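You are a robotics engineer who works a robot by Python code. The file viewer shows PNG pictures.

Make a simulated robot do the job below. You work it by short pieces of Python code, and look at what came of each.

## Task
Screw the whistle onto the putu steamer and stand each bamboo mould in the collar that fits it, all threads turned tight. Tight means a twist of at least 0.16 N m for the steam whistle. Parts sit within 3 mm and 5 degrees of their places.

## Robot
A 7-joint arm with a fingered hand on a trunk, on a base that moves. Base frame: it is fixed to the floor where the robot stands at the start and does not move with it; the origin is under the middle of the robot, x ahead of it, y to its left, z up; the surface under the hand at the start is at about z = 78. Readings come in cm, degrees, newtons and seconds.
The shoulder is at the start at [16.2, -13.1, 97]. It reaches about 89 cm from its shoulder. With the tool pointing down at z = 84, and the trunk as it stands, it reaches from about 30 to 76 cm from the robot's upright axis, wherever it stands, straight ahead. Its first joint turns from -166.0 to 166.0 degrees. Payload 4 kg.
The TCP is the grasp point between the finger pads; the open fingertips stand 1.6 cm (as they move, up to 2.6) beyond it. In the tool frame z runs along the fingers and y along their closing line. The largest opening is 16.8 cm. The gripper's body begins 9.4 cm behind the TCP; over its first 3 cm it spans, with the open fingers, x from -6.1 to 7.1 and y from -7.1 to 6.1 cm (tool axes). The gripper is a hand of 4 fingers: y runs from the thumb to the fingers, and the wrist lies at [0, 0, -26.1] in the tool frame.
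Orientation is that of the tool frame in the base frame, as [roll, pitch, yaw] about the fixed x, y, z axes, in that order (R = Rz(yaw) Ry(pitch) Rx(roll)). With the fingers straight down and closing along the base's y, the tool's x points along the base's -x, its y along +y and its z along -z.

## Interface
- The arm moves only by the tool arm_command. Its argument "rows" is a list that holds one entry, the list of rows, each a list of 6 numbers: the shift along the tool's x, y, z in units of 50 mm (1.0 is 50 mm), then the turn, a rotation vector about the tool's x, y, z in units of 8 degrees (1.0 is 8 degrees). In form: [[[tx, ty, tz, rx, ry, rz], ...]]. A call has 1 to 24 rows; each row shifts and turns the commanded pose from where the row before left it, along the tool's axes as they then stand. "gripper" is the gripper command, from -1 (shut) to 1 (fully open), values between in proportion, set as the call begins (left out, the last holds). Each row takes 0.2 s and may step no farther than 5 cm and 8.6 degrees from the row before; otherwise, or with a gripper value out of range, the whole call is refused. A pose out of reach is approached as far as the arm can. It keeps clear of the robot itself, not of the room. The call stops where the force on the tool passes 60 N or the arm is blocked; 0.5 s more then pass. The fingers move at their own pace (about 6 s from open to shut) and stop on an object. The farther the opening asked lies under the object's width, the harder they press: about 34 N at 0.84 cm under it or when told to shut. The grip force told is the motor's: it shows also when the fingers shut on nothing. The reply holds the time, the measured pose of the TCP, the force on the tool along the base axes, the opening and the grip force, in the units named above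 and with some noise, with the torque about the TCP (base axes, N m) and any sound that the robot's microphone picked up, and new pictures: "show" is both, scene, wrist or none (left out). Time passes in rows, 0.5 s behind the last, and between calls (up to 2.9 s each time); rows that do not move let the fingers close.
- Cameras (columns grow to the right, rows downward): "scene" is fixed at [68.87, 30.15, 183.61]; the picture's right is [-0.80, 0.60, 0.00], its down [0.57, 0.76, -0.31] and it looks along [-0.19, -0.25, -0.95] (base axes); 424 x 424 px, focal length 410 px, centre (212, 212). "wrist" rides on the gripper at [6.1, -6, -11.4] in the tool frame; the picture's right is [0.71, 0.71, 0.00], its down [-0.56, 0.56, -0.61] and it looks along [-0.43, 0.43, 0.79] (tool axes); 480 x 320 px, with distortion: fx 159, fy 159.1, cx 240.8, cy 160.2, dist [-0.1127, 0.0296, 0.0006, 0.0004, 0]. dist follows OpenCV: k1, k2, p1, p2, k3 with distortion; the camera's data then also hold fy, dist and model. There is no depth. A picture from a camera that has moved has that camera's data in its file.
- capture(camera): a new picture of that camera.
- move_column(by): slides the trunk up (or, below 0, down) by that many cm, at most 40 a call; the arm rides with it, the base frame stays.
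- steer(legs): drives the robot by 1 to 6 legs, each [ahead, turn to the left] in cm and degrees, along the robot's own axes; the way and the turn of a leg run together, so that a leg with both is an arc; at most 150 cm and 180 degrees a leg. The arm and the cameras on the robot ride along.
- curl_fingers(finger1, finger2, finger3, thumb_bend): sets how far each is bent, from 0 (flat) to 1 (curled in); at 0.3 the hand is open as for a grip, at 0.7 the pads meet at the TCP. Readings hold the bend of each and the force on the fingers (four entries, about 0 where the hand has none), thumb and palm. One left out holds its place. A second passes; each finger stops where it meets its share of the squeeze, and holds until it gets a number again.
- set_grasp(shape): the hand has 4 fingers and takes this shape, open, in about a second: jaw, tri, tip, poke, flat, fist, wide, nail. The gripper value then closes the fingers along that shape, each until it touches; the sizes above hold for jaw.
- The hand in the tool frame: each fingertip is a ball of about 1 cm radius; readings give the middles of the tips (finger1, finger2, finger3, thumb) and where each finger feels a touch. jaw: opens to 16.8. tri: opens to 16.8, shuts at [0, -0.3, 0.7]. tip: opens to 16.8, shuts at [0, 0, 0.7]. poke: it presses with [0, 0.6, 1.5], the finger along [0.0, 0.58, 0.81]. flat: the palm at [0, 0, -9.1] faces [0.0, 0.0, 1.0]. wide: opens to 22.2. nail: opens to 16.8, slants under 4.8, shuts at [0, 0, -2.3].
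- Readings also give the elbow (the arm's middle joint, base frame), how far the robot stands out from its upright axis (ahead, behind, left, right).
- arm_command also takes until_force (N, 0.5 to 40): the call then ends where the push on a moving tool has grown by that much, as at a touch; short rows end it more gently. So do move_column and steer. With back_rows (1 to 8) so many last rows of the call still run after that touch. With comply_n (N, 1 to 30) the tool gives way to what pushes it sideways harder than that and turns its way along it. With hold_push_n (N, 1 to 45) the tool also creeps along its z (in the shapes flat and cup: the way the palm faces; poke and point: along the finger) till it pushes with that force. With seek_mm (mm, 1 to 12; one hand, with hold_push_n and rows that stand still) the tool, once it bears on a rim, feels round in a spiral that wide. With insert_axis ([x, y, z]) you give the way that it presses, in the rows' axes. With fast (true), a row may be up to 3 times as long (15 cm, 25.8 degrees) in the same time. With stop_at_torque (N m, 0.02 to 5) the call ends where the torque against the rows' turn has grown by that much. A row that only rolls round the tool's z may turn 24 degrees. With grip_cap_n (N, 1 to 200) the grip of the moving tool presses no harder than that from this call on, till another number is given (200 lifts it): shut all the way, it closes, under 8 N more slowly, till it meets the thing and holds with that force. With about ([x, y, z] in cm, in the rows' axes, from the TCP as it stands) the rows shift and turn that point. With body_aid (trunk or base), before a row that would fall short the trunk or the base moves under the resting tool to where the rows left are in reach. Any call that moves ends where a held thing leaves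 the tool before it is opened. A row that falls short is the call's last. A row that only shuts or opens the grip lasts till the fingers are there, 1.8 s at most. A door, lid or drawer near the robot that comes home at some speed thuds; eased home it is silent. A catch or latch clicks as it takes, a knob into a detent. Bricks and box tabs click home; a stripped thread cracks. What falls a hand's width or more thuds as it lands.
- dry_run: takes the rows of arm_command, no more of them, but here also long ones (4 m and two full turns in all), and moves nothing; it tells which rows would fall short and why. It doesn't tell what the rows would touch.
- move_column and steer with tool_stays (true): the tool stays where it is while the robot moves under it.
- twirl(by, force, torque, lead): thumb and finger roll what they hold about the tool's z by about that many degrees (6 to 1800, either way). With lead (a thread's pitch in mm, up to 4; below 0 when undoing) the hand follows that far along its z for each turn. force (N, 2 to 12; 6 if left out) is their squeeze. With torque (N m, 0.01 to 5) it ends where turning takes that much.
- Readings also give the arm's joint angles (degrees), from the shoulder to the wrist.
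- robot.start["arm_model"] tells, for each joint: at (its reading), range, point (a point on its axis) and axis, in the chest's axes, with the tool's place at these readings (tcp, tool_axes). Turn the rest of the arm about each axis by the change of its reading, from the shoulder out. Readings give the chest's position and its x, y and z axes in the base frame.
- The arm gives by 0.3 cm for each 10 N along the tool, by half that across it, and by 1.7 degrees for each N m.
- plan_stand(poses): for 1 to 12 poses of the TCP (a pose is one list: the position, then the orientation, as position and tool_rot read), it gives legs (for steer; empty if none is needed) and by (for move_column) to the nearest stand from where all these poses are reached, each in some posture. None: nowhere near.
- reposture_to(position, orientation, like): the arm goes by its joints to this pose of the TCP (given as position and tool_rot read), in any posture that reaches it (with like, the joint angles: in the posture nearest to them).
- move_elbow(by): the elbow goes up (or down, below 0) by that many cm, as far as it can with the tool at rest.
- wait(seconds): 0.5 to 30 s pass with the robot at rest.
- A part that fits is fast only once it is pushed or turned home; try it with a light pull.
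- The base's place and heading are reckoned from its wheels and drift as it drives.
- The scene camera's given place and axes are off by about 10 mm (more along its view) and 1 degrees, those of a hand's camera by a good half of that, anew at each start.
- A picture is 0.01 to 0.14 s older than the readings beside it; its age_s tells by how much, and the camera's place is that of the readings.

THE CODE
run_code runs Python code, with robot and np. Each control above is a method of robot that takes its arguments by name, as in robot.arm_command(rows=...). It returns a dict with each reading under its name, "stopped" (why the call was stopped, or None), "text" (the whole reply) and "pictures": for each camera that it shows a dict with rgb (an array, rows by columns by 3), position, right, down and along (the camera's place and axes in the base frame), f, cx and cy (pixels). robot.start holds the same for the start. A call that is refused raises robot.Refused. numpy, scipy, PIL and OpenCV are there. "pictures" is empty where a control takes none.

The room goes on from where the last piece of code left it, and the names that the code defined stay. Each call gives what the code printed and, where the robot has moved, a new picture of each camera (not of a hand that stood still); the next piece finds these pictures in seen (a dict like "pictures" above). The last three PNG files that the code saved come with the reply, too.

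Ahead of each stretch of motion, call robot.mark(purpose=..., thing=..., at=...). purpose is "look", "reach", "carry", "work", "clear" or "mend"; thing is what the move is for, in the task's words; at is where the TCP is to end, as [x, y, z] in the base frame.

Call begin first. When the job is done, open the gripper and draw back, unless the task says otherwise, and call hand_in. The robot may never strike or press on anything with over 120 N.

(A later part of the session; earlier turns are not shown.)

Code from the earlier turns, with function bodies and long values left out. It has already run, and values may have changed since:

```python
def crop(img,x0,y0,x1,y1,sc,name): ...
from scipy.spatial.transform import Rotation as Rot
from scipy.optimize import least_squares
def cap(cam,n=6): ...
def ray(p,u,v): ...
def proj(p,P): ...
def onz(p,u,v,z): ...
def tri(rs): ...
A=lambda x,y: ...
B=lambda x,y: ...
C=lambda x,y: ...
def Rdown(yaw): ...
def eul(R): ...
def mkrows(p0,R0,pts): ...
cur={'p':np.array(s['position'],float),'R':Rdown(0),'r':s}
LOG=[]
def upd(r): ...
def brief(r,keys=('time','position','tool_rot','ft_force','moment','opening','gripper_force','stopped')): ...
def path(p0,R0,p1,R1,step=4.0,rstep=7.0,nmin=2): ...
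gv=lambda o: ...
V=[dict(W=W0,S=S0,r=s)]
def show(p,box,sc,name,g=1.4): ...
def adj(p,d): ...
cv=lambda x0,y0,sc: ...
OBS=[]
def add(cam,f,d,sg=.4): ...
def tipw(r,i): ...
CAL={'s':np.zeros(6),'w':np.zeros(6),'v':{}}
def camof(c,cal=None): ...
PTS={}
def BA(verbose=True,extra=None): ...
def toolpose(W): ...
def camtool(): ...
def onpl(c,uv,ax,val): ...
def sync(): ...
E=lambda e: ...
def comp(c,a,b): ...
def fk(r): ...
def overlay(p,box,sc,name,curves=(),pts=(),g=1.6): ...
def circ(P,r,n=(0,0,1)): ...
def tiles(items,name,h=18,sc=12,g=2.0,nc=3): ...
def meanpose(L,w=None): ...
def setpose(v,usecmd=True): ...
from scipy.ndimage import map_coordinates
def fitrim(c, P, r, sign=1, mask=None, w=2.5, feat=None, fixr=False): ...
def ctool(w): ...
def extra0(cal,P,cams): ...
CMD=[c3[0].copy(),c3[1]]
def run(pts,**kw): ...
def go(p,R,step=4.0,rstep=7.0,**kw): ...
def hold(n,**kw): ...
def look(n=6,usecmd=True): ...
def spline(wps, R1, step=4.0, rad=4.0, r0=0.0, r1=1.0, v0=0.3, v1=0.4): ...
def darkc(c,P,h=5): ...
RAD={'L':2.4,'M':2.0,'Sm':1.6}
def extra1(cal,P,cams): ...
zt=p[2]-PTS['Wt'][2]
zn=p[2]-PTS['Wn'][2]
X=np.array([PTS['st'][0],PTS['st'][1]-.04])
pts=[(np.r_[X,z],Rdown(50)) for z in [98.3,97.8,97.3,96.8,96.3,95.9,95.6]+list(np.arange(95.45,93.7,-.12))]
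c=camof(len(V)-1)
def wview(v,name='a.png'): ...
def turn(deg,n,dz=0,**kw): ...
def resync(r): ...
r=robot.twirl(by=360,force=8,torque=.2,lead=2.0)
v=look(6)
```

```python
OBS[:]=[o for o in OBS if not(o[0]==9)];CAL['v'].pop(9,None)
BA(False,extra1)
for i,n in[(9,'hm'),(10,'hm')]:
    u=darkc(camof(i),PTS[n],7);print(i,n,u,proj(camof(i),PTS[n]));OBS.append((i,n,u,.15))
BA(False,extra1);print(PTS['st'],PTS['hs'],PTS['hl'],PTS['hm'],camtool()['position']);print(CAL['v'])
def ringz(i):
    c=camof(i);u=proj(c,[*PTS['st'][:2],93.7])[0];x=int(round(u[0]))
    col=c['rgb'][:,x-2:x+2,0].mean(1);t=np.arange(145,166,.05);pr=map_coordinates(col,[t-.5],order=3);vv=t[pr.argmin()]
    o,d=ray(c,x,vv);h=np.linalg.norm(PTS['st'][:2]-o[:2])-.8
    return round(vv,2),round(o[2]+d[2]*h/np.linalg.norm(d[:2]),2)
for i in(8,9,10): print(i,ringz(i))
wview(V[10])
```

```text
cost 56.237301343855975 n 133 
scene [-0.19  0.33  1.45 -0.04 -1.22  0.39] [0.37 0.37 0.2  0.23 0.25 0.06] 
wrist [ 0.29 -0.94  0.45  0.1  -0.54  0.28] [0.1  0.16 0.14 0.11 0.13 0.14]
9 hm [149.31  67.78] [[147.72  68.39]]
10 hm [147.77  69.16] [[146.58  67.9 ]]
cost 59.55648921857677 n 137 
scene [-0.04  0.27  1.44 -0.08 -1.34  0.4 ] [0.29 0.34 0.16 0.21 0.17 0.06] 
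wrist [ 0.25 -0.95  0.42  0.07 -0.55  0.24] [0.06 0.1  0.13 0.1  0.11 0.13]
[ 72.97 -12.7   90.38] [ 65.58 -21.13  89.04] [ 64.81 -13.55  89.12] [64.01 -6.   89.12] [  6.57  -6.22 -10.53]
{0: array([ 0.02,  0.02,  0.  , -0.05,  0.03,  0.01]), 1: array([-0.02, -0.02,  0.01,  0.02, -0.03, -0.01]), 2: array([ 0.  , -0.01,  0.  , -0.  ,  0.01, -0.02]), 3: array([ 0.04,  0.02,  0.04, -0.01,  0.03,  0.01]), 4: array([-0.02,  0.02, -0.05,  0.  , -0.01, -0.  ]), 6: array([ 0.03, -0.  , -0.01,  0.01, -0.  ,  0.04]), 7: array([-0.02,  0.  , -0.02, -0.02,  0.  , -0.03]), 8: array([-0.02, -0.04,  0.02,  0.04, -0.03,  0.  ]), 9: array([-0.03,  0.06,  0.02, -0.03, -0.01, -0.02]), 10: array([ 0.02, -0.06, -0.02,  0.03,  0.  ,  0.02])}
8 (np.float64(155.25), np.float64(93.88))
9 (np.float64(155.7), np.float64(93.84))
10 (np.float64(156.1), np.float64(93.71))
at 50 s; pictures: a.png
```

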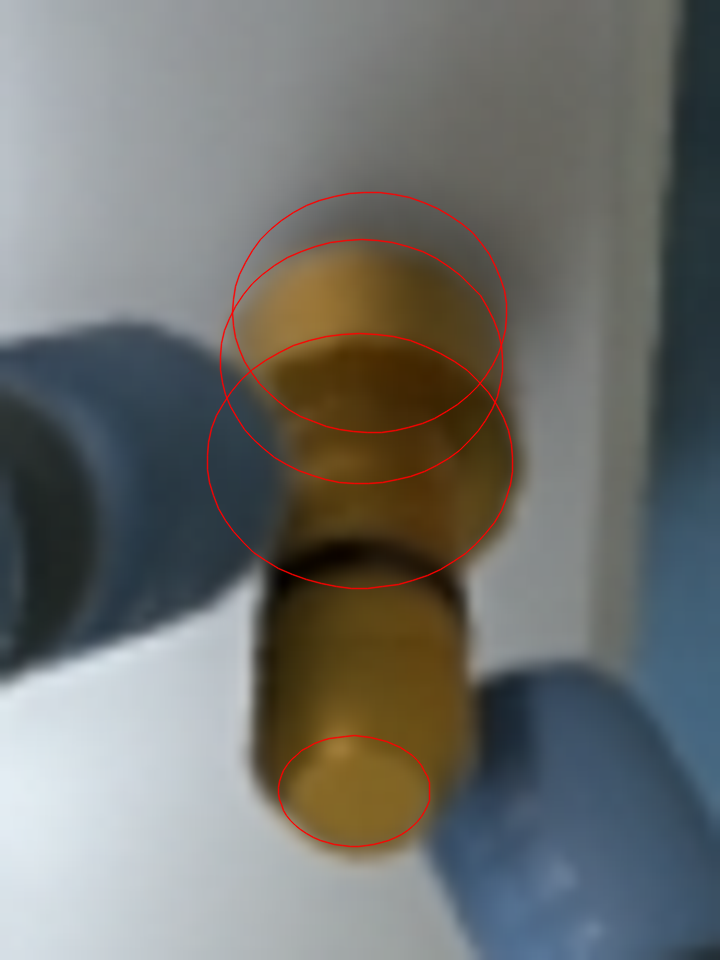

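```python
r=robot.twirl(by=1080,force=8,torque=.2,lead=1.5);resync(r);print(r['text'])
v=look(6);wview(v)
def fixview(i,names):
    obs=[(n,darkc(camof(i),PTS[n],7)) for n in names]
    def res(d): 
        c=adj(V[i]['W'],CAL['w']+d);return np.r_[np.concatenate([(proj(c,PTS[n])[0]-u)/.15 for n,u in obs]),d/np.array([.05]*3+[.07]*3)]
    CAL['v'][i]=least_squares(res,np.zeros(6)).x;print('view fix',CAL['v'][i])
i=len(V)-1;print(ringz(i));show(v['S'],(55,135,195,275),6,'b.png',1.5)
```

```text
time: 124.5
position: [73.03, -12.68, 93.32]
tool_rot: [179.5, 1.9, -67.4]
ft_force: [0.1, -0.2, -0.3]
mean force: [0.41, 0.11, 0.59]
moment: [0.0, 0.0, -0.01]
opening: 2.15
gripper_force: 0.1
shape: tip
bend: [0.17, 0.66, 0.17, 0.65]
finger forces: [0.1, 0.1, 0.0, 0.1, 0.0, 0.0]
fingertips: [[10.78, -0.01, 0.03], [-0.07, 1.77, 0.58], [-10.81, 0.04, 0.0], [0.0, -1.65, 0.54]]
joint angles: [7.7, 0.7, 59.3, 29.4, 27.1, 93.0, 121.8]
elbow: [46.86, -5.81, 115.29]
trunk travel left (down, up): [-53.3, 5.7]
robot x, y, heading: [-0.15, -0.18, 0.1]
stands out: [84.0, 25.5, 26.7, 26.7]
chest position: [-0.0, -0.07, 104.84]
chest axes: [[1.0, -0.0001, -0.0001], [0.0001, 1.0, 0.0], [0.0001, 0.0, 1.0]]
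fingers rolled: 948.0
strokes: 10
stopped: the twist at the wrist rose to the torque asked for
view 11 pose [ 73.01 -12.61  93.31] [179.54   1.87 -67.35] raw [ 73.   -12.55  93.33] fk [ 72.99 -12.57  93.3 ] cmd [ 73.01 -12.63  93.31]
(np.float64(160.05), np.float64(93.2))
at 125 s; pictures: scene, wrist, a.png, b.png
```

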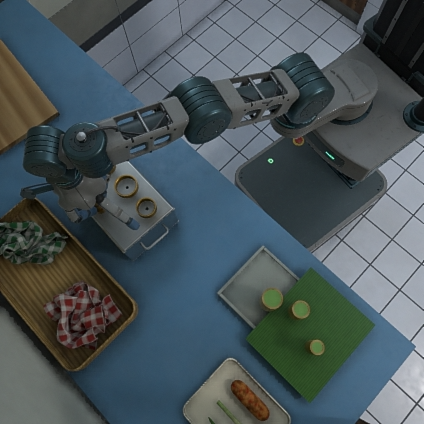

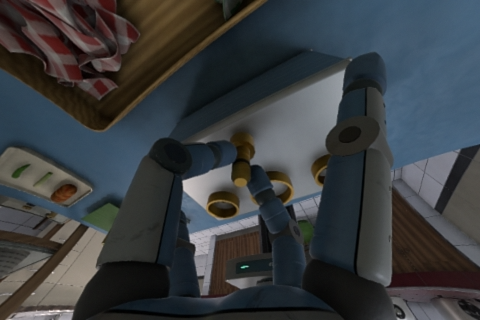

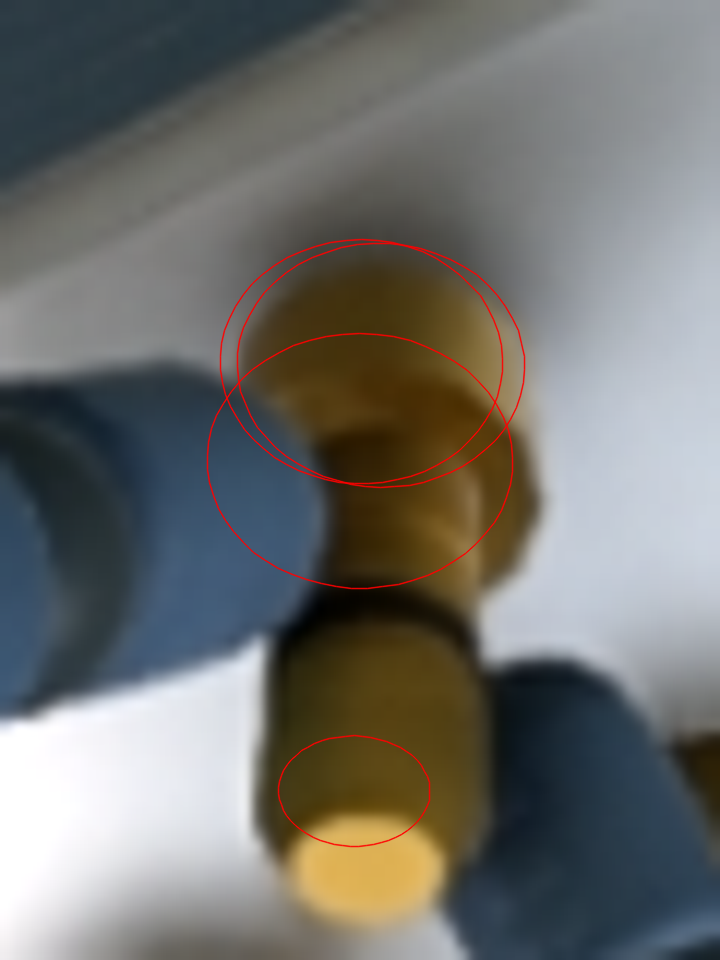

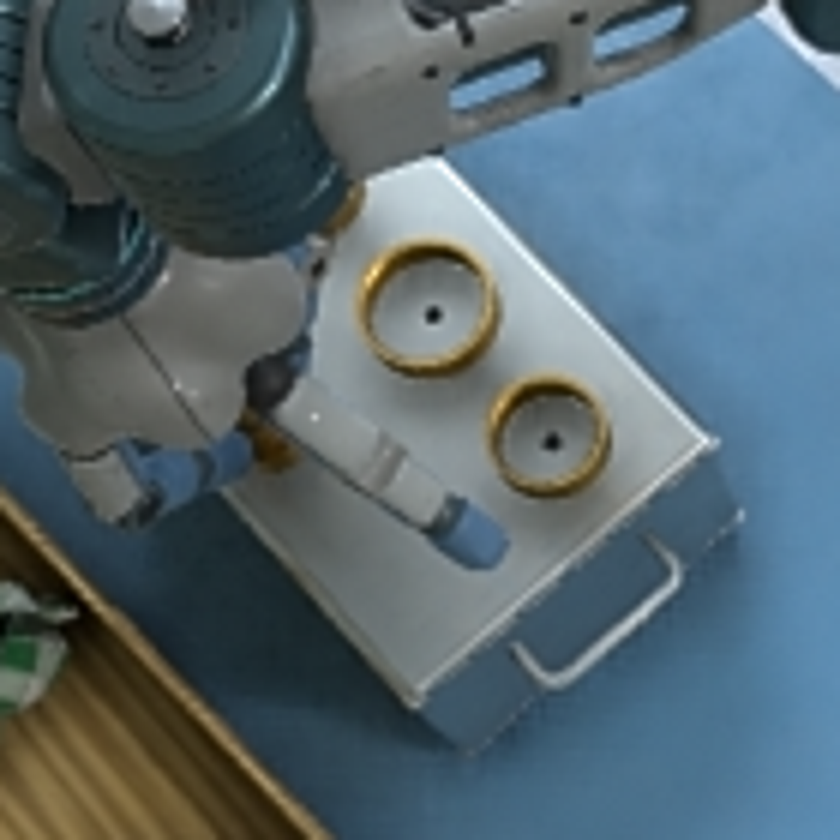

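```python
fixview(11,['hl']) if False else None
c=camof(11);f=cv(210,110,12);print('top',onz(c,*f(366,868),95.0))
yaw=eul(CMD[1])[2]-180
r=run(path(CMD[0],CMD[1],[72.97,-12.70,93.45],Rdown(yaw),nmin=2)+[(np.array([72.97,-12.70,93.45]),Rdown(yaw))]*3,gripper=-1,grip_cap_n=30);print(r['text'])
```

```text
top [ 72.97 -12.72  95.  ]
{'time': 126.0, 'position': [72.85, -12.65, 93.31], 'tool_rot': [-179.9, 0.1, -67.4], 'ft_force': [3.0, 1.1, 0.0], 'moment': [0.01, 0.02, 0.01], 'opening': 1.27, 'gripper_force': 29.6, 'stopped': None}
time: 126.0
position: [72.85, -12.65, 93.31]
tool_rot: [-179.9, 0.1, -67.4]
ft_force: [3.0, 1.1, 0.0]
mean force: [1.44, 0.03, 0.12]
moment: [0.01, 0.02, 0.01]
opening: 1.27
gripper_force: 29.6
shape: tip
bend: [0.17, 0.69, 0.17, 0.67]
finger forces: [0.1, 27.0, 0.1, 0.0, 29.4, 0.0]
fingertips: [[11.03, 0.09, -0.18], [-0.01, 1.31, 0.58], [-10.86, -0.03, -0.17], [-0.02, -1.38, 0.53]]
touch: [-, [-0.05, 0.7, 0.63], -, [0.04, -0.81, 0.5]]
joint angles: [5.6, 2.1, 57.8, 31.9, 35.5, 90.4, 114.2]
elbow: [46.5, -4.91, 115.74]
joints allow a turn about the tool's z of: [50.0, -350.0]
trunk travel left (down, up): [-53.3, 5.7]
robot x, y, heading: [-0.15, -0.18, 0.1]
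stands out: [83.6, 25.5, 26.7, 26.7]
chest position: [0.03, -0.13, 104.9]
chest axes: [[1.0, 0.0001, -0.0005], [-0.0001, 1.0, 0.0], [0.0005, 0.0, 1.0]]
at 126 s; pictures: scene, wrist
```

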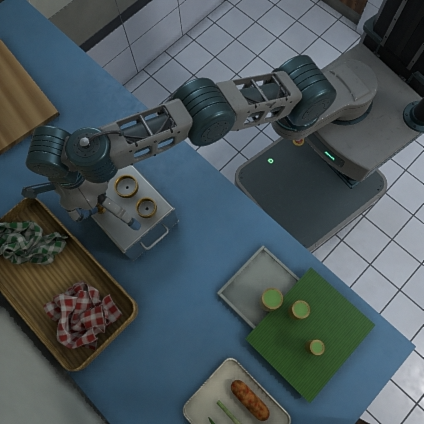

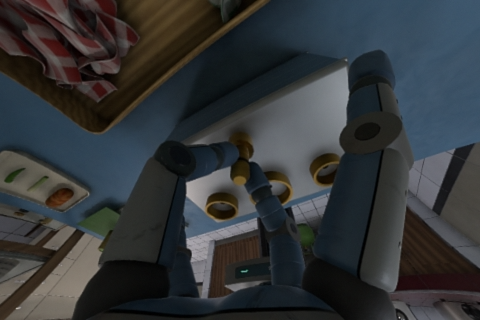

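```python
r=turn(40,16,stop_at_torque=.22);print(r['text'])
```

```text
{'time': 130.0, 'position': [72.83, -12.3, 93.44], 'tool_rot': [179.8, 0.2, -88.4], 'ft_force': [-0.7, 2.3, -0.8], 'moment': [0.0, 0.0, 0.19], 'opening': 1.27, 'gripper_force': 30.2, 'stopped': 'stopped in row 10: the torque grew by the amount asked; the commanded pose is now the measured one'}
cmd resynced [ 72.87 -12.37  93.44] [179.84   0.19 -88.4 ]
time: 130.0
position: [72.83, -12.3, 93.44]
tool_rot: [179.8, 0.2, -88.4]
ft_force: [-0.7, 2.3, -0.8]
moment: [0.0, 0.0, 0.19]
opening: 1.27
gripper_force: 30.2
shape: tip
bend: [0.27, 0.69, 0.27, 0.67]
finger forces: [0.0, 25.5, 0.0, 0.0, 28.2, 0.0]
fingertips: [[9.77, 0.02, 0.5], [-0.01, 1.31, 0.58], [-9.61, -0.04, 0.43], [-0.02, -1.38, 0.53]]
touch: [-, [-0.01, 0.73, 0.63], -, [0.21, -0.82, 0.54]]
joint angles: [6.4, 0.7, 57.7, 32.2, 34.5, 90.3, 136.8]
elbow: [46.46, -4.73, 115.94]
joints allow a turn about the tool's z of: [30.0, -360.0]
trunk travel left (down, up): [-53.3, 5.7]
robot x, y, heading: [-0.15, -0.18, 0.1]
stands out: [81.5, 25.5, 26.7, 26.7]
chest position: [-0.02, -0.11, 104.9]
chest axes: [[1.0, -0.0005, -0.0001], [0.0005, 1.0, -0.0002], [0.0001, 0.0002, 1.0]]
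stopped in row 10: the torque grew by the amount asked; the commanded pose is now the measured one
at 130 s; pictures: scene, wrist
```

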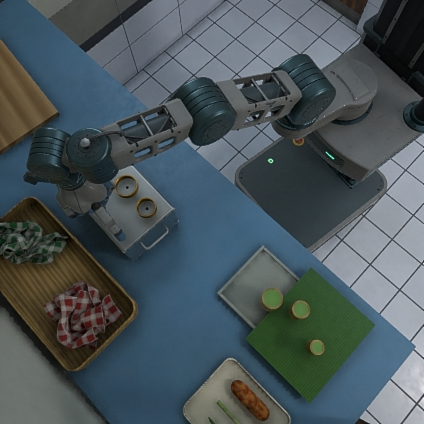

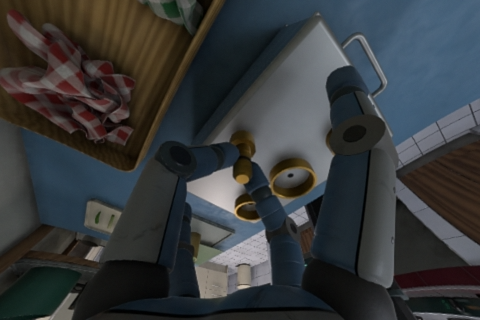

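```python
robot.mark(purpose='clear',thing='steam whistle',at=[72.2,-12.4,99])
p=CMD[0].copy();R=CMD[1]
r=run([(p,R)]*4+[(p+d,R) for d in([0,0,.8],[0,0,2.5],[-.3,0,4.4],[-.7,0,5.6])],gripper=gv(6));print(r['finger forces'])
robot.mark(purpose='reach',thing='small bamboo mould',at=[52.2,42.8,85])
r=robot.set_grasp(shape='jaw');upd(r);brief(r)
Y=-129
pts=spline([[62,8,101],[52.2,42.76,95]],Rdown(Y),step=4,rad=12);print(len(pts),np.degrees((CMD[1].inv()*Rdown(Y)).as_rotvec()))
d=robot.dry_run(rows=[mkrows(*CMD,pts)])['text'];print(d)
if d.startswith('every'):
    r=run(pts,gripper=gv(6.0));print(r['joint angles'],r['fingertips'])
    v=look();i=len(V)-1;Sn=adj(v['S'],CAL['s'])
    for n in('hs','hl','hm'): print(n,darkc(Sn,PTS[n],3),darkc(camof('S'),PTS[n],3))
    show(v['S'],(55,135,195,275),6,'b.png',1.5)
    c=camof(i);overlay(v['W'],(120,40,360,260),4,'a.png',[proj(c,circ(PTS[n],RAD[n])) for n in RAD])
```

```text
{'time': 132.8, 'position': [72.12, -12.21, 99.12], 'tool_rot': [180.0, 0.2, -88.7], 'ft_force': [-0.3, 0.8, 0.3], 'moment': [-0.02, -0.01, 0.0], 'opening': 6.11, 'gripper_force': 0.1, 'stopped': None}
[0.0, 0.0, 0.1, 0.0, 0.1, 0.1]
{'time': 133.7, 'position': [72.13, -12.21, 99.07], 'tool_rot': [179.9, 0.3, -88.8], 'ft_force': [0.0, -0.5, -0.1], 'moment': [0.0, -0.01, -0.01], 'opening': 16.75, 'gripper_force': 0.1, 'stopped': None}
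20 [  -0.16    0.28 -139.4 ]
every row is in reach
fingertips at the last pose, as now bent (base frame): [[58.6, 50.2, 94.3], [59.7, 37.0, 94.1], [46.5, 35.5, 94.3], [45.5, 48.7, 94.2]]
{'time': 138.9, 'position': [52.58, 43.05, 94.95], 'tool_rot': [179.9, 0.1, 50.4], 'ft_force': [0.3, 0.2, 0.3], 'moment': [0.02, 0.01, -0.02], 'opening': 5.92, 'gripper_force': 0.1, 'stopped': None}
[-4.2, -52.9, 53.1, 37.3, 19.2, 89.6, 77.4] [[3.84, 0.0, 0.78], [0.0, 3.91, 0.65], [-3.86, 0.03, 0.71], [0.04, -3.93, 0.72]]
view 12 pose [52.47 42.92 94.99] [179.91   0.06  50.65] raw [52.61 43.   94.98] fk [52.63 42.95 95.03] cmd [52.2  42.76 95.  ]
hs [108.21 166.98] [108.21 166.98]
hl [127.21 187.54] [127.24 187.54]
hm [147.04 208.7 ] [147.1  208.71]
at 139 s; pictures: scene, wrist, b.png, a.png
```

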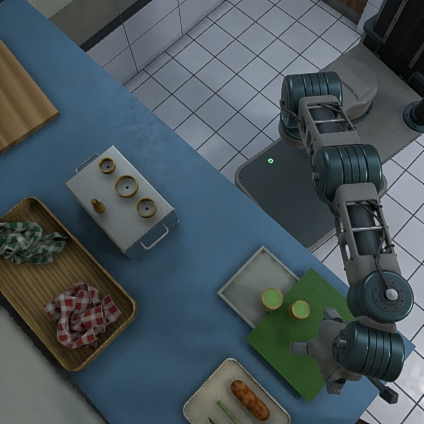

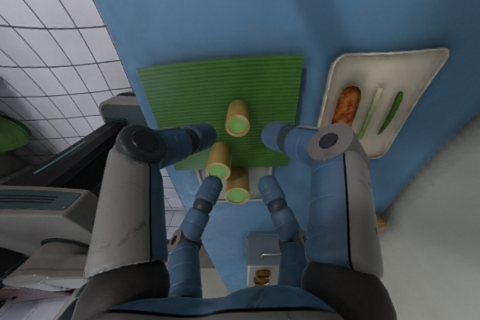

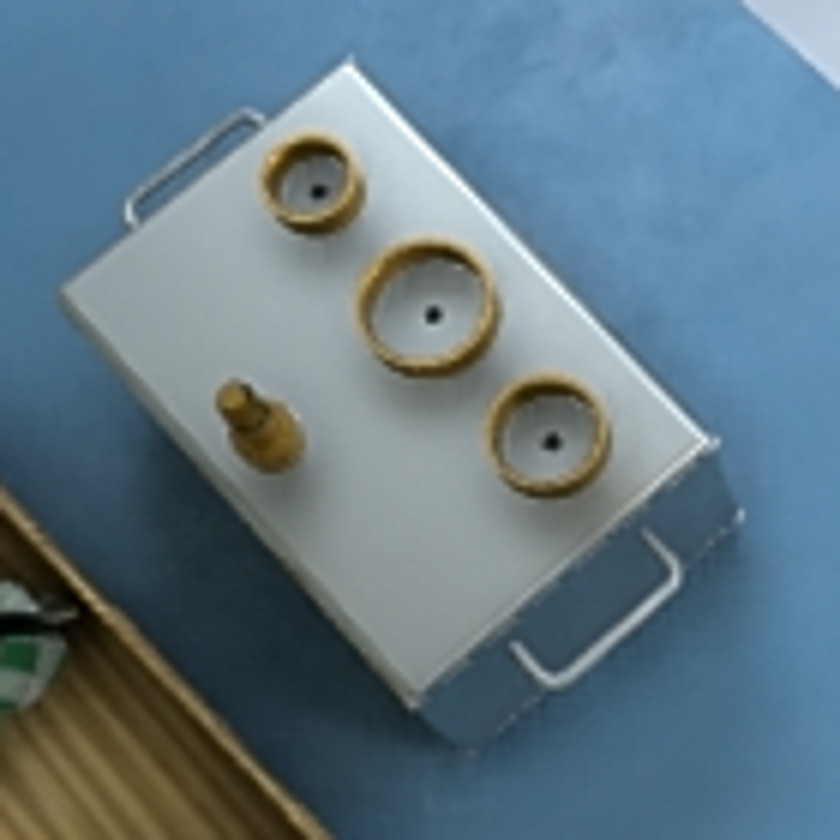

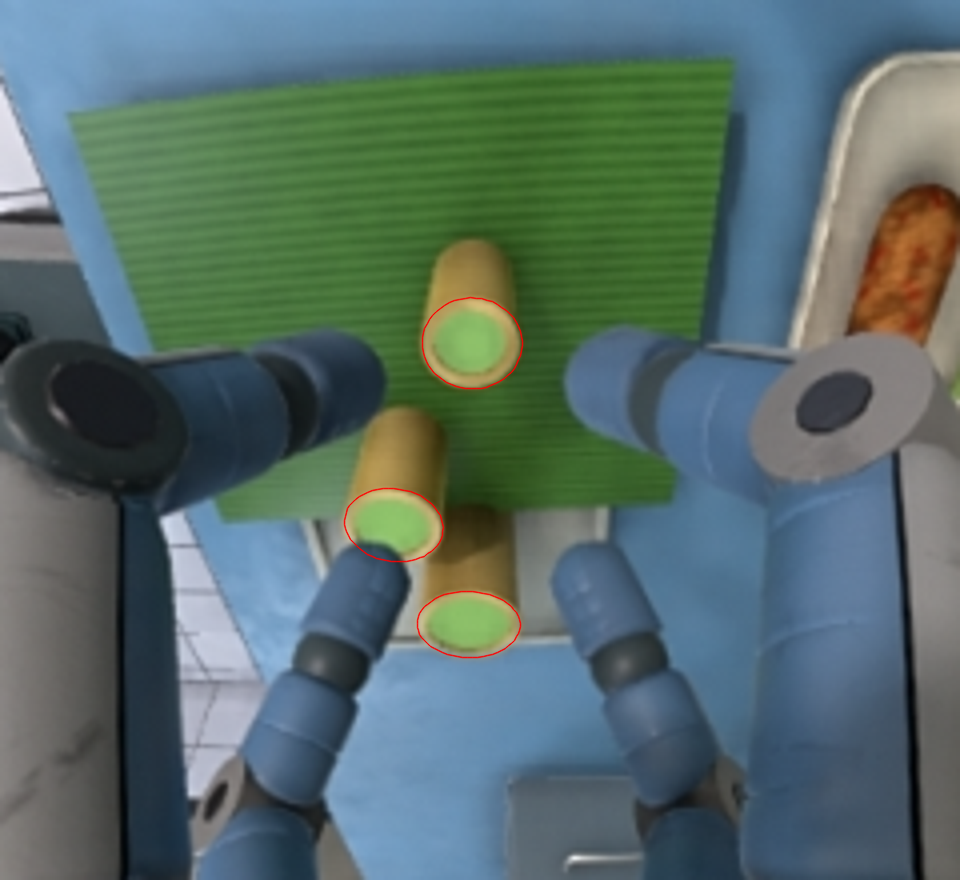

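```python
HIST=[]
def note(r,cmd=None):
    cmd=cmd or (CMD[0].copy(),CMD[1])
    HIST.append([cmd,meanpose([(np.array(r['position']),E(r['tool_rot'])),fk(r)])])
def refit():
    c0=CMD[0].copy()
    def app(x,c): Q=Rot.from_rotvec(np.radians(x[3:]));return c0+Q.apply(c[0]-c0)+x[:3],Q*c[1]
    def res(x):
        R=[]
        for c,m in HIST:
            a=app(x,c);R+=[(a[0]-m[0])/.08,np.degrees((a[1]*m[1].inv()).as_rotvec())/.15]
        return np.concatenate(R)
    o=least_squares(res,np.zeros(6));x=o.x
    for h in HIST: h[0]=app(x,h[0])
    CMD[0],CMD[1]=app(x,CMD);print('cmd fix',x,'rms',np.sqrt((o.fun**2).mean()).round(2))
note(LOG[-3],(p+[-.7,0,5.6],R));note(LOG[-1]);refit();V[12]['cmd']=(CMD[0].copy(),CMD[1]);setpose(V[12])
c=camof(12)
for n in RAD:
    P,rr,k,e=fitrim(c,PTS[n],RAD[n]);print(n,P,rr,k,e);OBS.append((12,n,proj(c,P)[0],.25))
add(12,cv(120,40,4),dict(g2=(68,114),g3=(735,58),g4=(673,502),g1=(222,522)),.6)
BA(False,extra1)
for n in('L','M','Sm','hl','hm','hs'): print(n,PTS[n])
ims=[]
for i in (7,9,8):
    c=camof(i);cs=[]
    for n,rr in(('hs',1.6),('hl',2.4),('hm',2.0)):
        cs+=[proj(c,circ([*PTS[n][:2],z],rr+a)) for z,a in((90.75,.15),(90.75,.45),(88.95,.15))]
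    overlay(V[i]['W'],{7:(270,25,345,185),9:(100,25,200,160),8:(275,25,370,205)}[i],7,'v%d.png'%i,cs)
```

```text
cmd fix [ 0.39  0.22 -0.02 -0.05 -0.09 -0.45] rms 0.4
L [53.25 28.53 86.4 ] 2.423615233584609 59 0.02378405050628185
M [49.71 34.33 86.34] 2.025919999053607 39 0.017459448359244956
Sm [52.26 42.78 86.42] 1.613902842211682 53 0.012192133858012433
cost 62.69945170534093 n 151 
scene [-0.14  0.11  1.39 -0.19 -1.28  0.43] [0.26 0.3  0.14 0.18 0.15 0.05] 
wrist [ 0.21 -0.96  0.45  0.03 -0.53  0.3 ] [0.05 0.1  0.12 0.1  0.09 0.1 ]
L [53.14 28.52 86.38]
M [49.67 34.4  86.35]
Sm [52.21 42.77 86.39]
hl [ 64.83 -13.54  89.12]
hm [64.03 -5.99 89.13]
hs [ 65.59 -21.12  89.03]
at 139 s; pictures: v7.png, v9.png, v8.png
```

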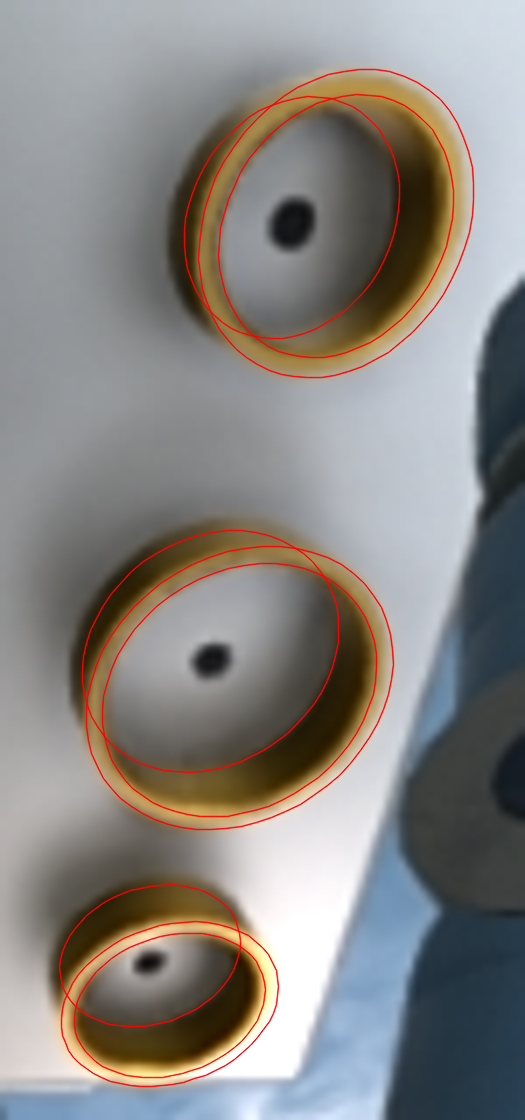

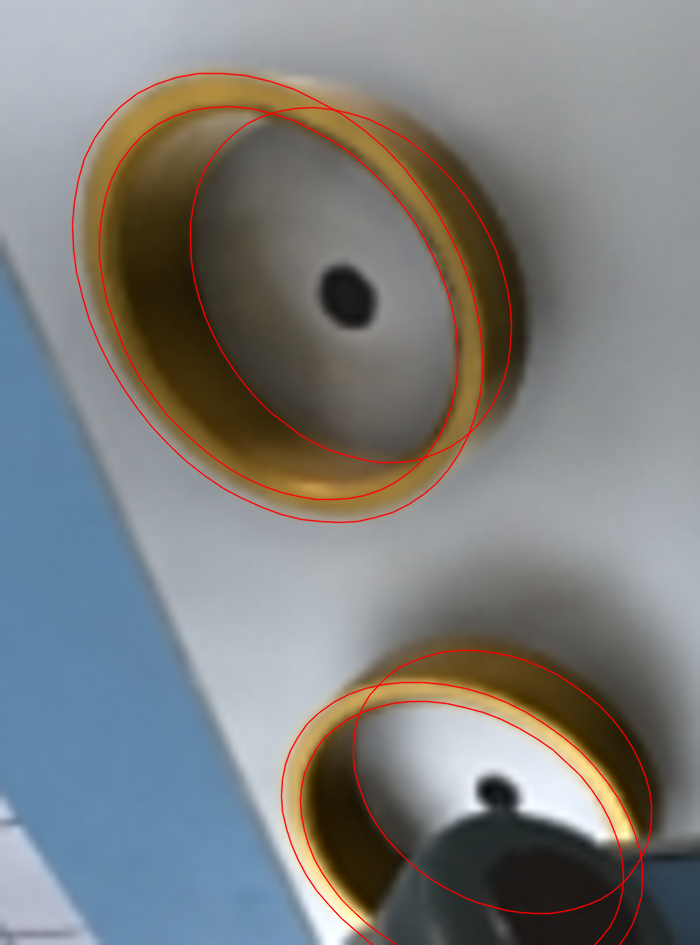

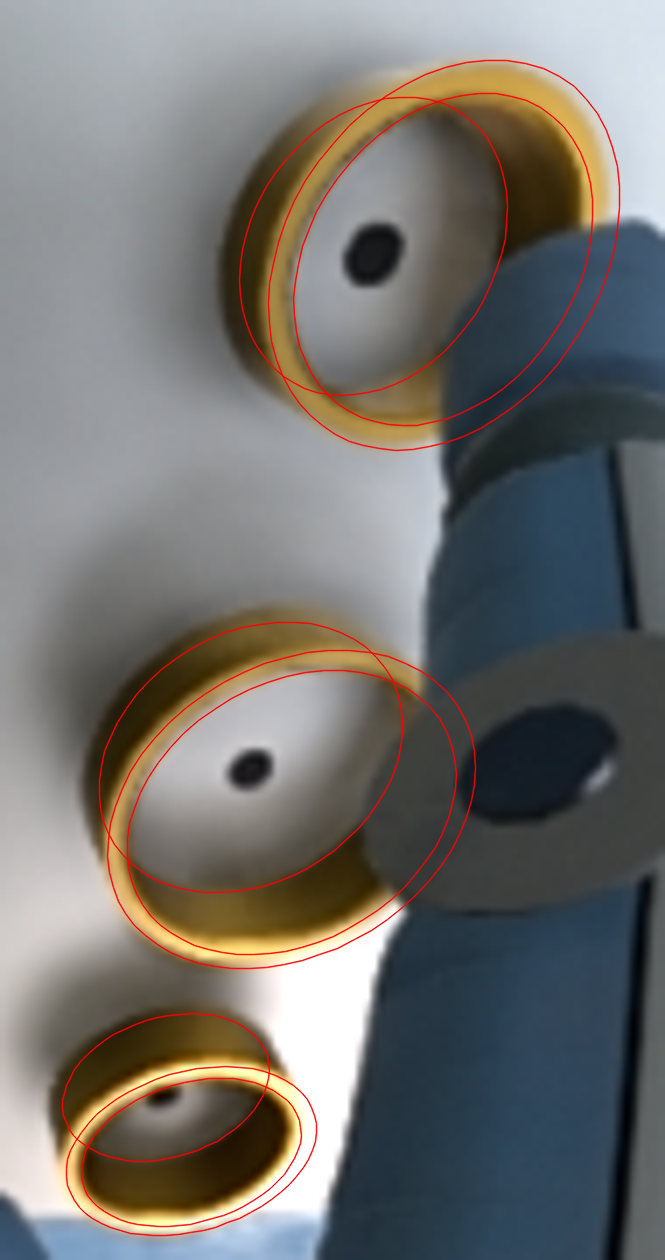

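```python
def run(pts,**kw):
    r=robot.arm_command(rows=[mkrows(CMD[0],CMD[1],pts)],**kw);upd(r);brief(r)
    if 'sound' in r['text']: print(r['text'])
    CMD[0],CMD[1]=np.array(pts[-1][0],float),pts[-1][1]
    if r['stopped'] or 'hold_push_n' in kw or 'comply_n' in kw:
        CMD[0],CMD[1]=meanpose([(cur['p'],cur['R']),fk(r)]);HIST.clear();note(r)
    else: note(r);refit()
    return r
def grab(n,yaw,z=85.0):
    r=go([*PTS[n][:2],z],Rdown(yaw),step=2.2)
    if r['stopped'] or max(r['finger forces'])>1: print('touch!',r['text']);return
    v=look(3);c=camof(len(V)-1);P,rr,k,e=fitrim(c,PTS[n],RAD[n]);off=v['pose'][1].inv().apply(P-v['pose'][0]);print('in tool',off,rr,k)
    if np.linalg.norm(off[:2])>.35: return
    r=hold(4,gripper=-1,grip_cap_n=14);print(r['finger forces'],r['fingertips'],r.get('touch'))
    v=look(3);ct=camtool();overlay(v['W'],(170,100,310,230),7,'a.png',[proj(ct,circ([0,0,a],RAD[n])) for a in(z-86.38,z-78.9)])
grab('Sm',Y)
```

```text
{'time': 141.2, 'position': [52.15, 42.55, 84.9], 'tool_rot': [179.8, 0.1, 51.0], 'ft_force': [0.6, -0.7, 0.7], 'moment': [-0.02, 0.03, 0.01], 'opening': 5.92, 'gripper_force': 0.1, 'stopped': None}
cmd fix [-0.02 -0.09 -0.05 -0.08 -0.01  0.02] rms 0.75
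view 13 pose [52.16 42.57 84.93] [179.84   0.12  50.97] raw [52.09 42.53 84.91] fk [52.19 42.49 84.96] cmd [52.19 42.67 84.95]
in tool [ 0.19 -0.11 -1.46] 1.6074717378095043 58
{'time': 143.6, 'position': [52.15, 42.59, 84.92], 'tool_rot': [179.8, 0.1, 51.1], 'ft_force': [-0.2, -0.3, 0.5], 'moment': [-0.02, 0.02, 0.01], 'opening': 2.81, 'gripper_force': 9.7, 'stopped': None}
cmd fix [-0.   -0.03  0.   -0.02 -0.01  0.  ] rms 0.71
[9.0, 9.0, 8.9, 0.0, 9.7, 0.0] [[2.28, -0.01, 0.71], [0.06, 2.3, 0.72], [-2.24, 0.02, 0.58], [0.03, -2.21, 0.67]] [[1.66, -0.11, 0.7], [0.02, 1.68, 0.65], [-1.5, 0.07, 0.6], [-0.06, -1.55, 0.62]]
view 14 pose [52.16 42.6  84.96] [179.83   0.1   51.  ] raw [52.08 42.57 84.92] fk [52.21 42.56 85.06] cmd [52.19 42.65 84.95]
at 144 s; pictures: scene, wrist, a.png
```

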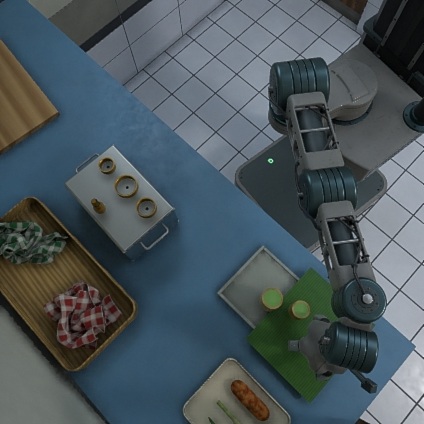

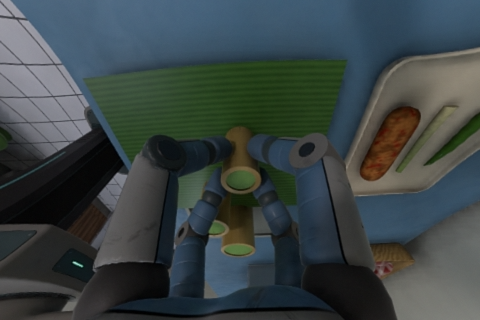

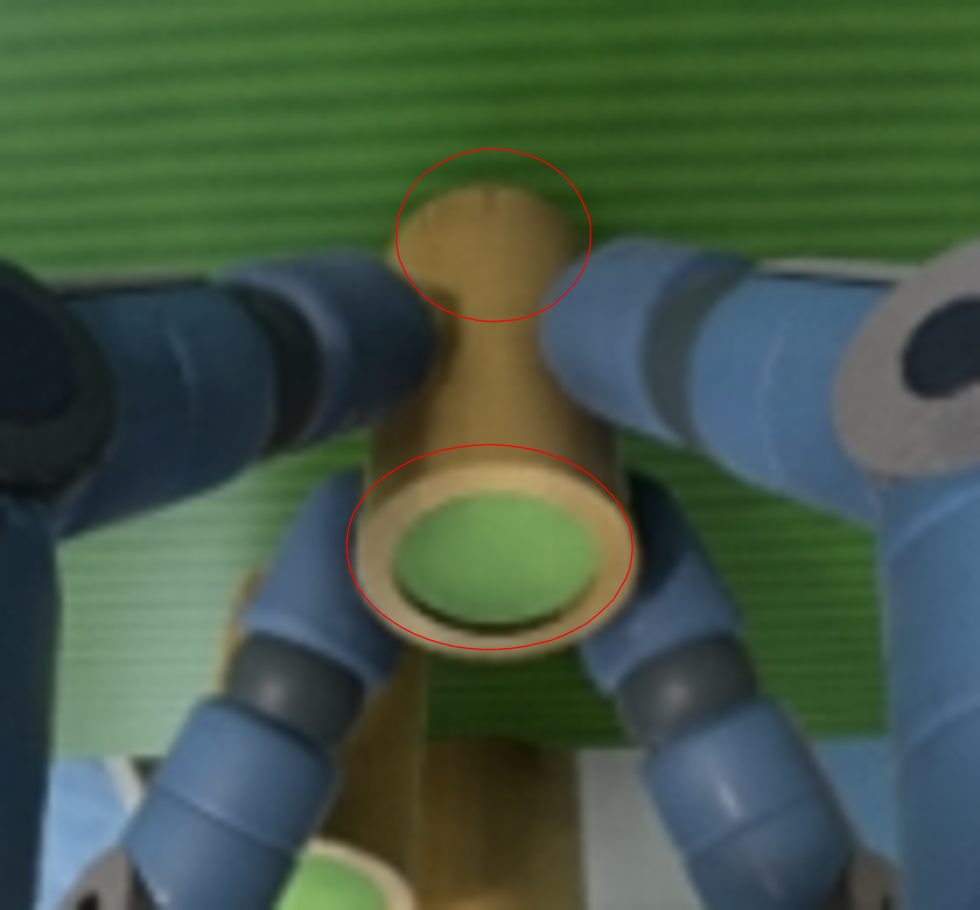

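```python
def carry(h,yaw,name,zl=98.5,zh=99.3,via=None):
    robot.mark(purpose='carry',thing=name,at=[float(PTS[h][0]),float(PTS[h][1]),95.1])
    pts=spline([[*CMD[0][:2],zl]]+(via or [])+[[*PTS[h][:2],zh]],Rdown(yaw),step=3.9,v1=.25);print(len(pts))
    d=robot.dry_run(rows=[mkrows(*CMD,pts)])['text']
    if not d.startswith('every'): print(d);return
    r=run(pts);print(r['finger forces'],r['fingertips'],r['joint angles'])
    return look(8)
v=carry('hs',Y,'small bamboo mould');i=len(V)-1;c=camof(i);ct=camtool()
overlay(v['W'],(195,95,285,205),10,'a.png',[proj(ct,circ([0,0,a],1.6)) for a in(-1.42,6.05)]+[proj(c,circ([*PTS['hs'][:2],90.6],a)) for a in(1.7,2.02)])
```

```text
22
{'time': 148.5, 'position': [65.6, -21.18, 99.27], 'tool_rot': [179.9, 0.0, 51.1], 'ft_force': [0.1, -0.6, 0.3], 'moment': [-0.01, 0.0, -0.02], 'opening': 2.81, 'gripper_force': 14.5, 'stopped': None}
cmd fix [ 0.01 -0.01 -0.01  0.01 -0.02  0.01] rms 0.67
[12.8, 12.7, 12.4, 0.0, 12.3, 0.0] [[2.32, -0.01, 0.58], [0.01, 2.32, 0.67], [-2.24, 0.02, 0.58], [0.03, -2.21, 0.67]] [46.5, -33.9, 43.1, 46.7, -13.5, 90.1, 39.8]
view 15 pose [ 65.6  -21.12  99.24] [179.94  -0.02  51.05] raw [ 65.58 -21.03  99.09] fk [ 65.61 -21.15  99.27] cmd [ 65.6  -21.13  99.29]
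at 148 s; pictures: scene, wrist, a.png
```

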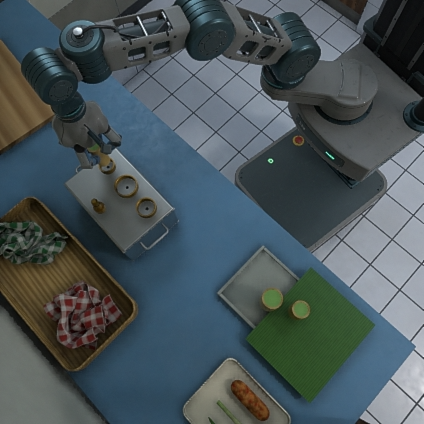

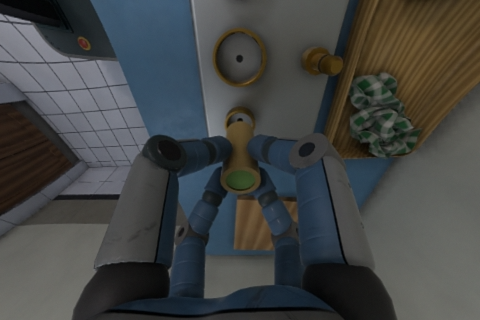

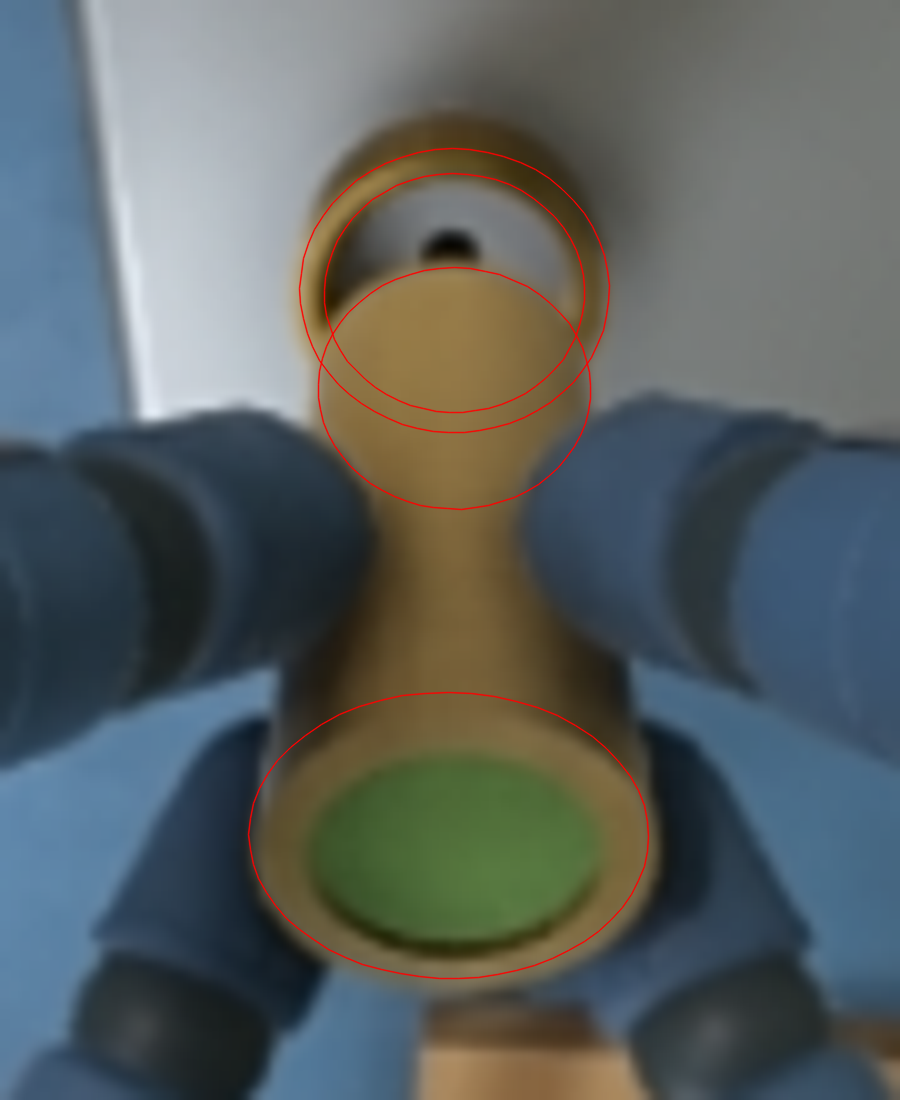

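```python
def insert(h,top,bot,yaw,dxy=(0,0)):
    top=np.array(top,float);bot=np.array(bot,float);a=(bot-top)/np.linalg.norm(bot-top)
    R=Rdown(yaw)*Rot.from_rotvec(np.cross(a,[0,0,1]));print('axis',R.apply(a))
    X=PTS[h][:2]+dxy;zb=(CMD[0]+CMD[1].apply(bot))[2]
    zs=list(np.linspace(zb,91.1,6)[1:])+list(np.arange(90.9,88.6,-.2))
    rv=(CMD[1].inv()*R).as_rotvec();pts=[]
    for k,z in enumerate(zs):
        Q=CMD[1]*Rot.from_rotvec(rv*min(1,(k+1)/3));pts.append((np.r_[X,z]-Q.apply(bot),Q))
    r=run(pts,until_force=3);print('foot',CMD[0]+CMD[1].apply(bot),r['finger forces'])
    v=look(5);c=camof(len(V)-1);n={'hs':'Sm','hl':'L','hm':'M'}[h]
    overlay(v['W'],(185,95,295,215),9,'a.png',[proj(c,circ([*PTS[h][:2],96.45],RAD[n]))]+[proj(c,circ([*PTS[h][:2],90.6],RAD[n]+a)) for a in(.1,.42)])
insert('hs',[-.06,.15,-1.45],[0,-.12,6.03],Y)
```

```text
axis [-0.  0. -1.]
{'time': 152.4, 'position': [65.57, -21.0, 95.0], 'tool_rot': [178.1, 0.7, 51.0], 'ft_force': [-1.2, -0.4, 1.3], 'moment': [0.0, 0.02, -0.02], 'opening': 2.81, 'gripper_force': 13.7, 'stopped': "stopped in row 17: the force on the tool changed by as much as was asked; the commanded pose now lies on the row's line, as far along as the tool got"}
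foot [ 65.56 -21.21  89.02] [13.1, 13.2, 12.6, 0.0, 12.1, 0.0]
view 16 pose [ 65.57 -21.09  95.08] [178.11   0.66  50.98] raw [ 65.67 -21.03  95.17] fk [ 65.51 -21.21  95.11] cmd [ 65.54 -21.11  95.05]
at 152 s; pictures: scene, wrist, a.png
```

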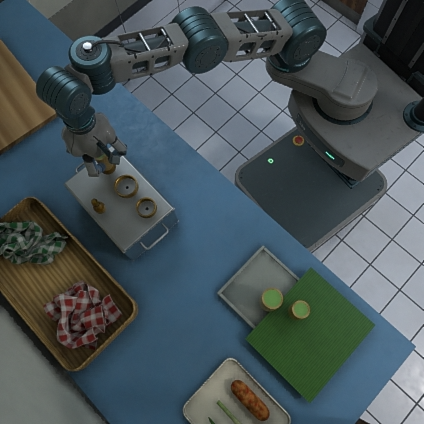

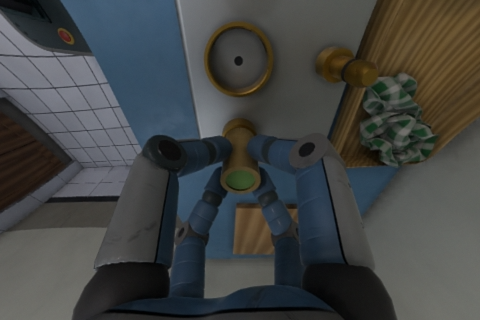

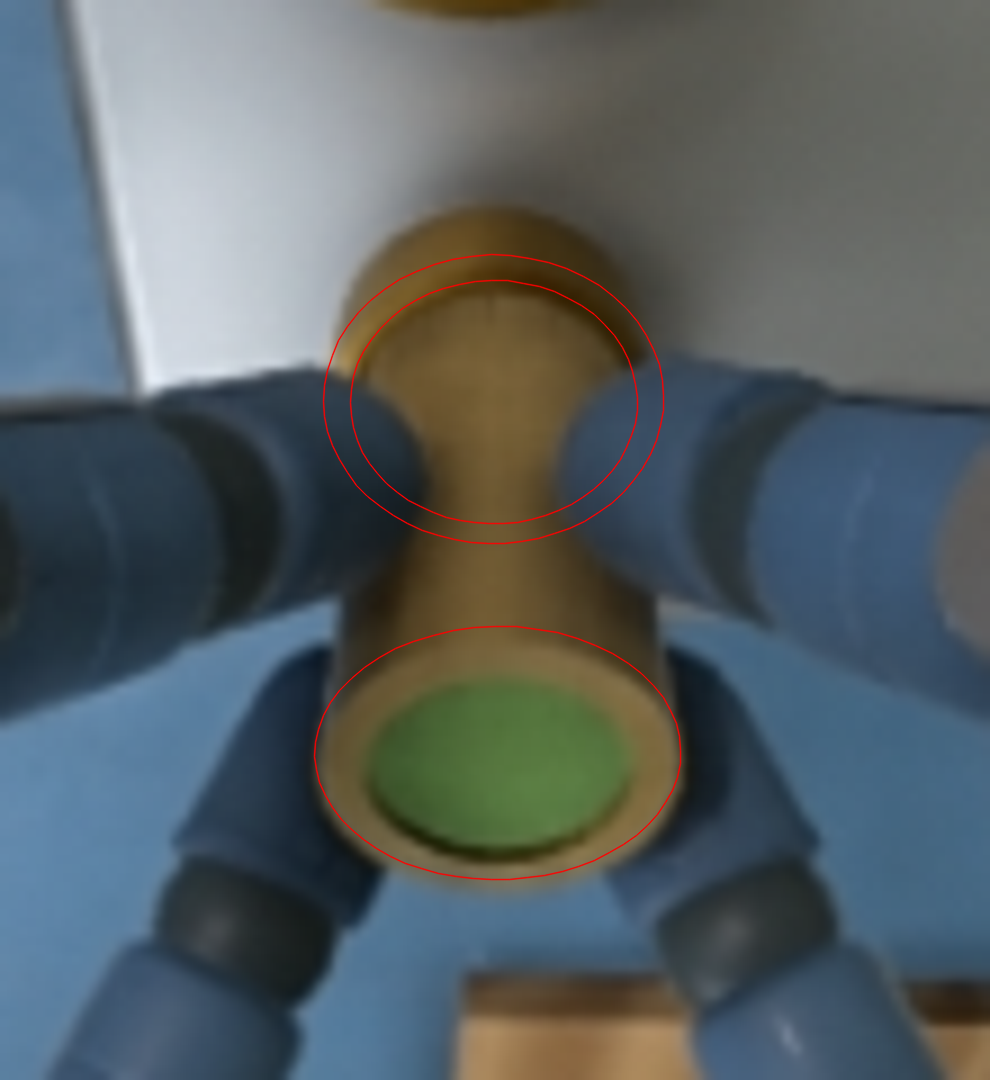

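```python
def release(name,op,n=4):
    robot.mark(purpose='clear',thing=name,at=[float(a) for a in CMD[0]])
    r=hold(n,gripper=gv(op));print(r['finger forces']);return r
r=release('small bamboo mould',7.0,2)
if max(r['finger forces'])<.6 and r['opening']>4.5:
    robot.mark(purpose='reach',thing='large bamboo mould',at=[53.14,28.52,85])
    pts=spline([[*CMD[0][:2],103],[*PTS['L'][:2],93]],Rdown(-105),step=4,rad=3.5,v1=.25);print(len(pts))
    d=robot.dry_run(rows=[mkrows(*CMD,pts)])['text'];print(d)
    if d.startswith('every'):
        r=run(pts);v=look(4);c=camof(len(V)-1)
        print(fitrim(c,PTS['L'],RAD['L']),PTS['L'])
        show(v['S'],(55,135,195,275),6,'b.png',1.5)
```

```text
{'time': 153.8, 'position': [65.58, -21.01, 94.98], 'tool_rot': [178.1, 0.7, 51.0], 'ft_force': [-1.2, 0.0, -0.2], 'moment': [0.02, -0.02, 0.02], 'opening': 7.12, 'gripper_force': 0.2, 'stopped': None}
cmd fix [ 0.01  0.02 -0.02 -0.   -0.    0.02] rms 0.16
[0.0, 0.0, 0.1, 0.0, 0.0, 0.1]
17
every row is in reach
fingertips at the last pose, as now bent (base frame): [[54.2, 32.8, 92.3], [57.4, 27.4, 92.3], [51.9, 24.3, 92.3], [48.7, 29.7, 92.4]]
{'time': 157.7, 'position': [53.13, 28.45, 92.96], 'tool_rot': [179.6, 0.1, 74.8], 'ft_force': [-0.6, -0.2, -0.6], 'moment': [0.0, 0.01, -0.01], 'opening': 7.12, 'gripper_force': 0.0, 'stopped': None}
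cmd fix [ 0.03 -0.04 -0.02 -0.03 -0.09 -0.04] rms 0.72
view 17 pose [53.15 28.43 92.99] [179.74   0.08  74.82] raw [53.12 28.44 92.96] fk [53.17 28.33 93.09] cmd [53.17 28.48 92.98]
(array([53.11, 28.54, 86.38]), np.float64(2.396424818846709), np.int64(41), np.float64(0.013362664972591975)) [53.14 28.52 86.38]
at 158 s; pictures: scene, wrist, b.png
```

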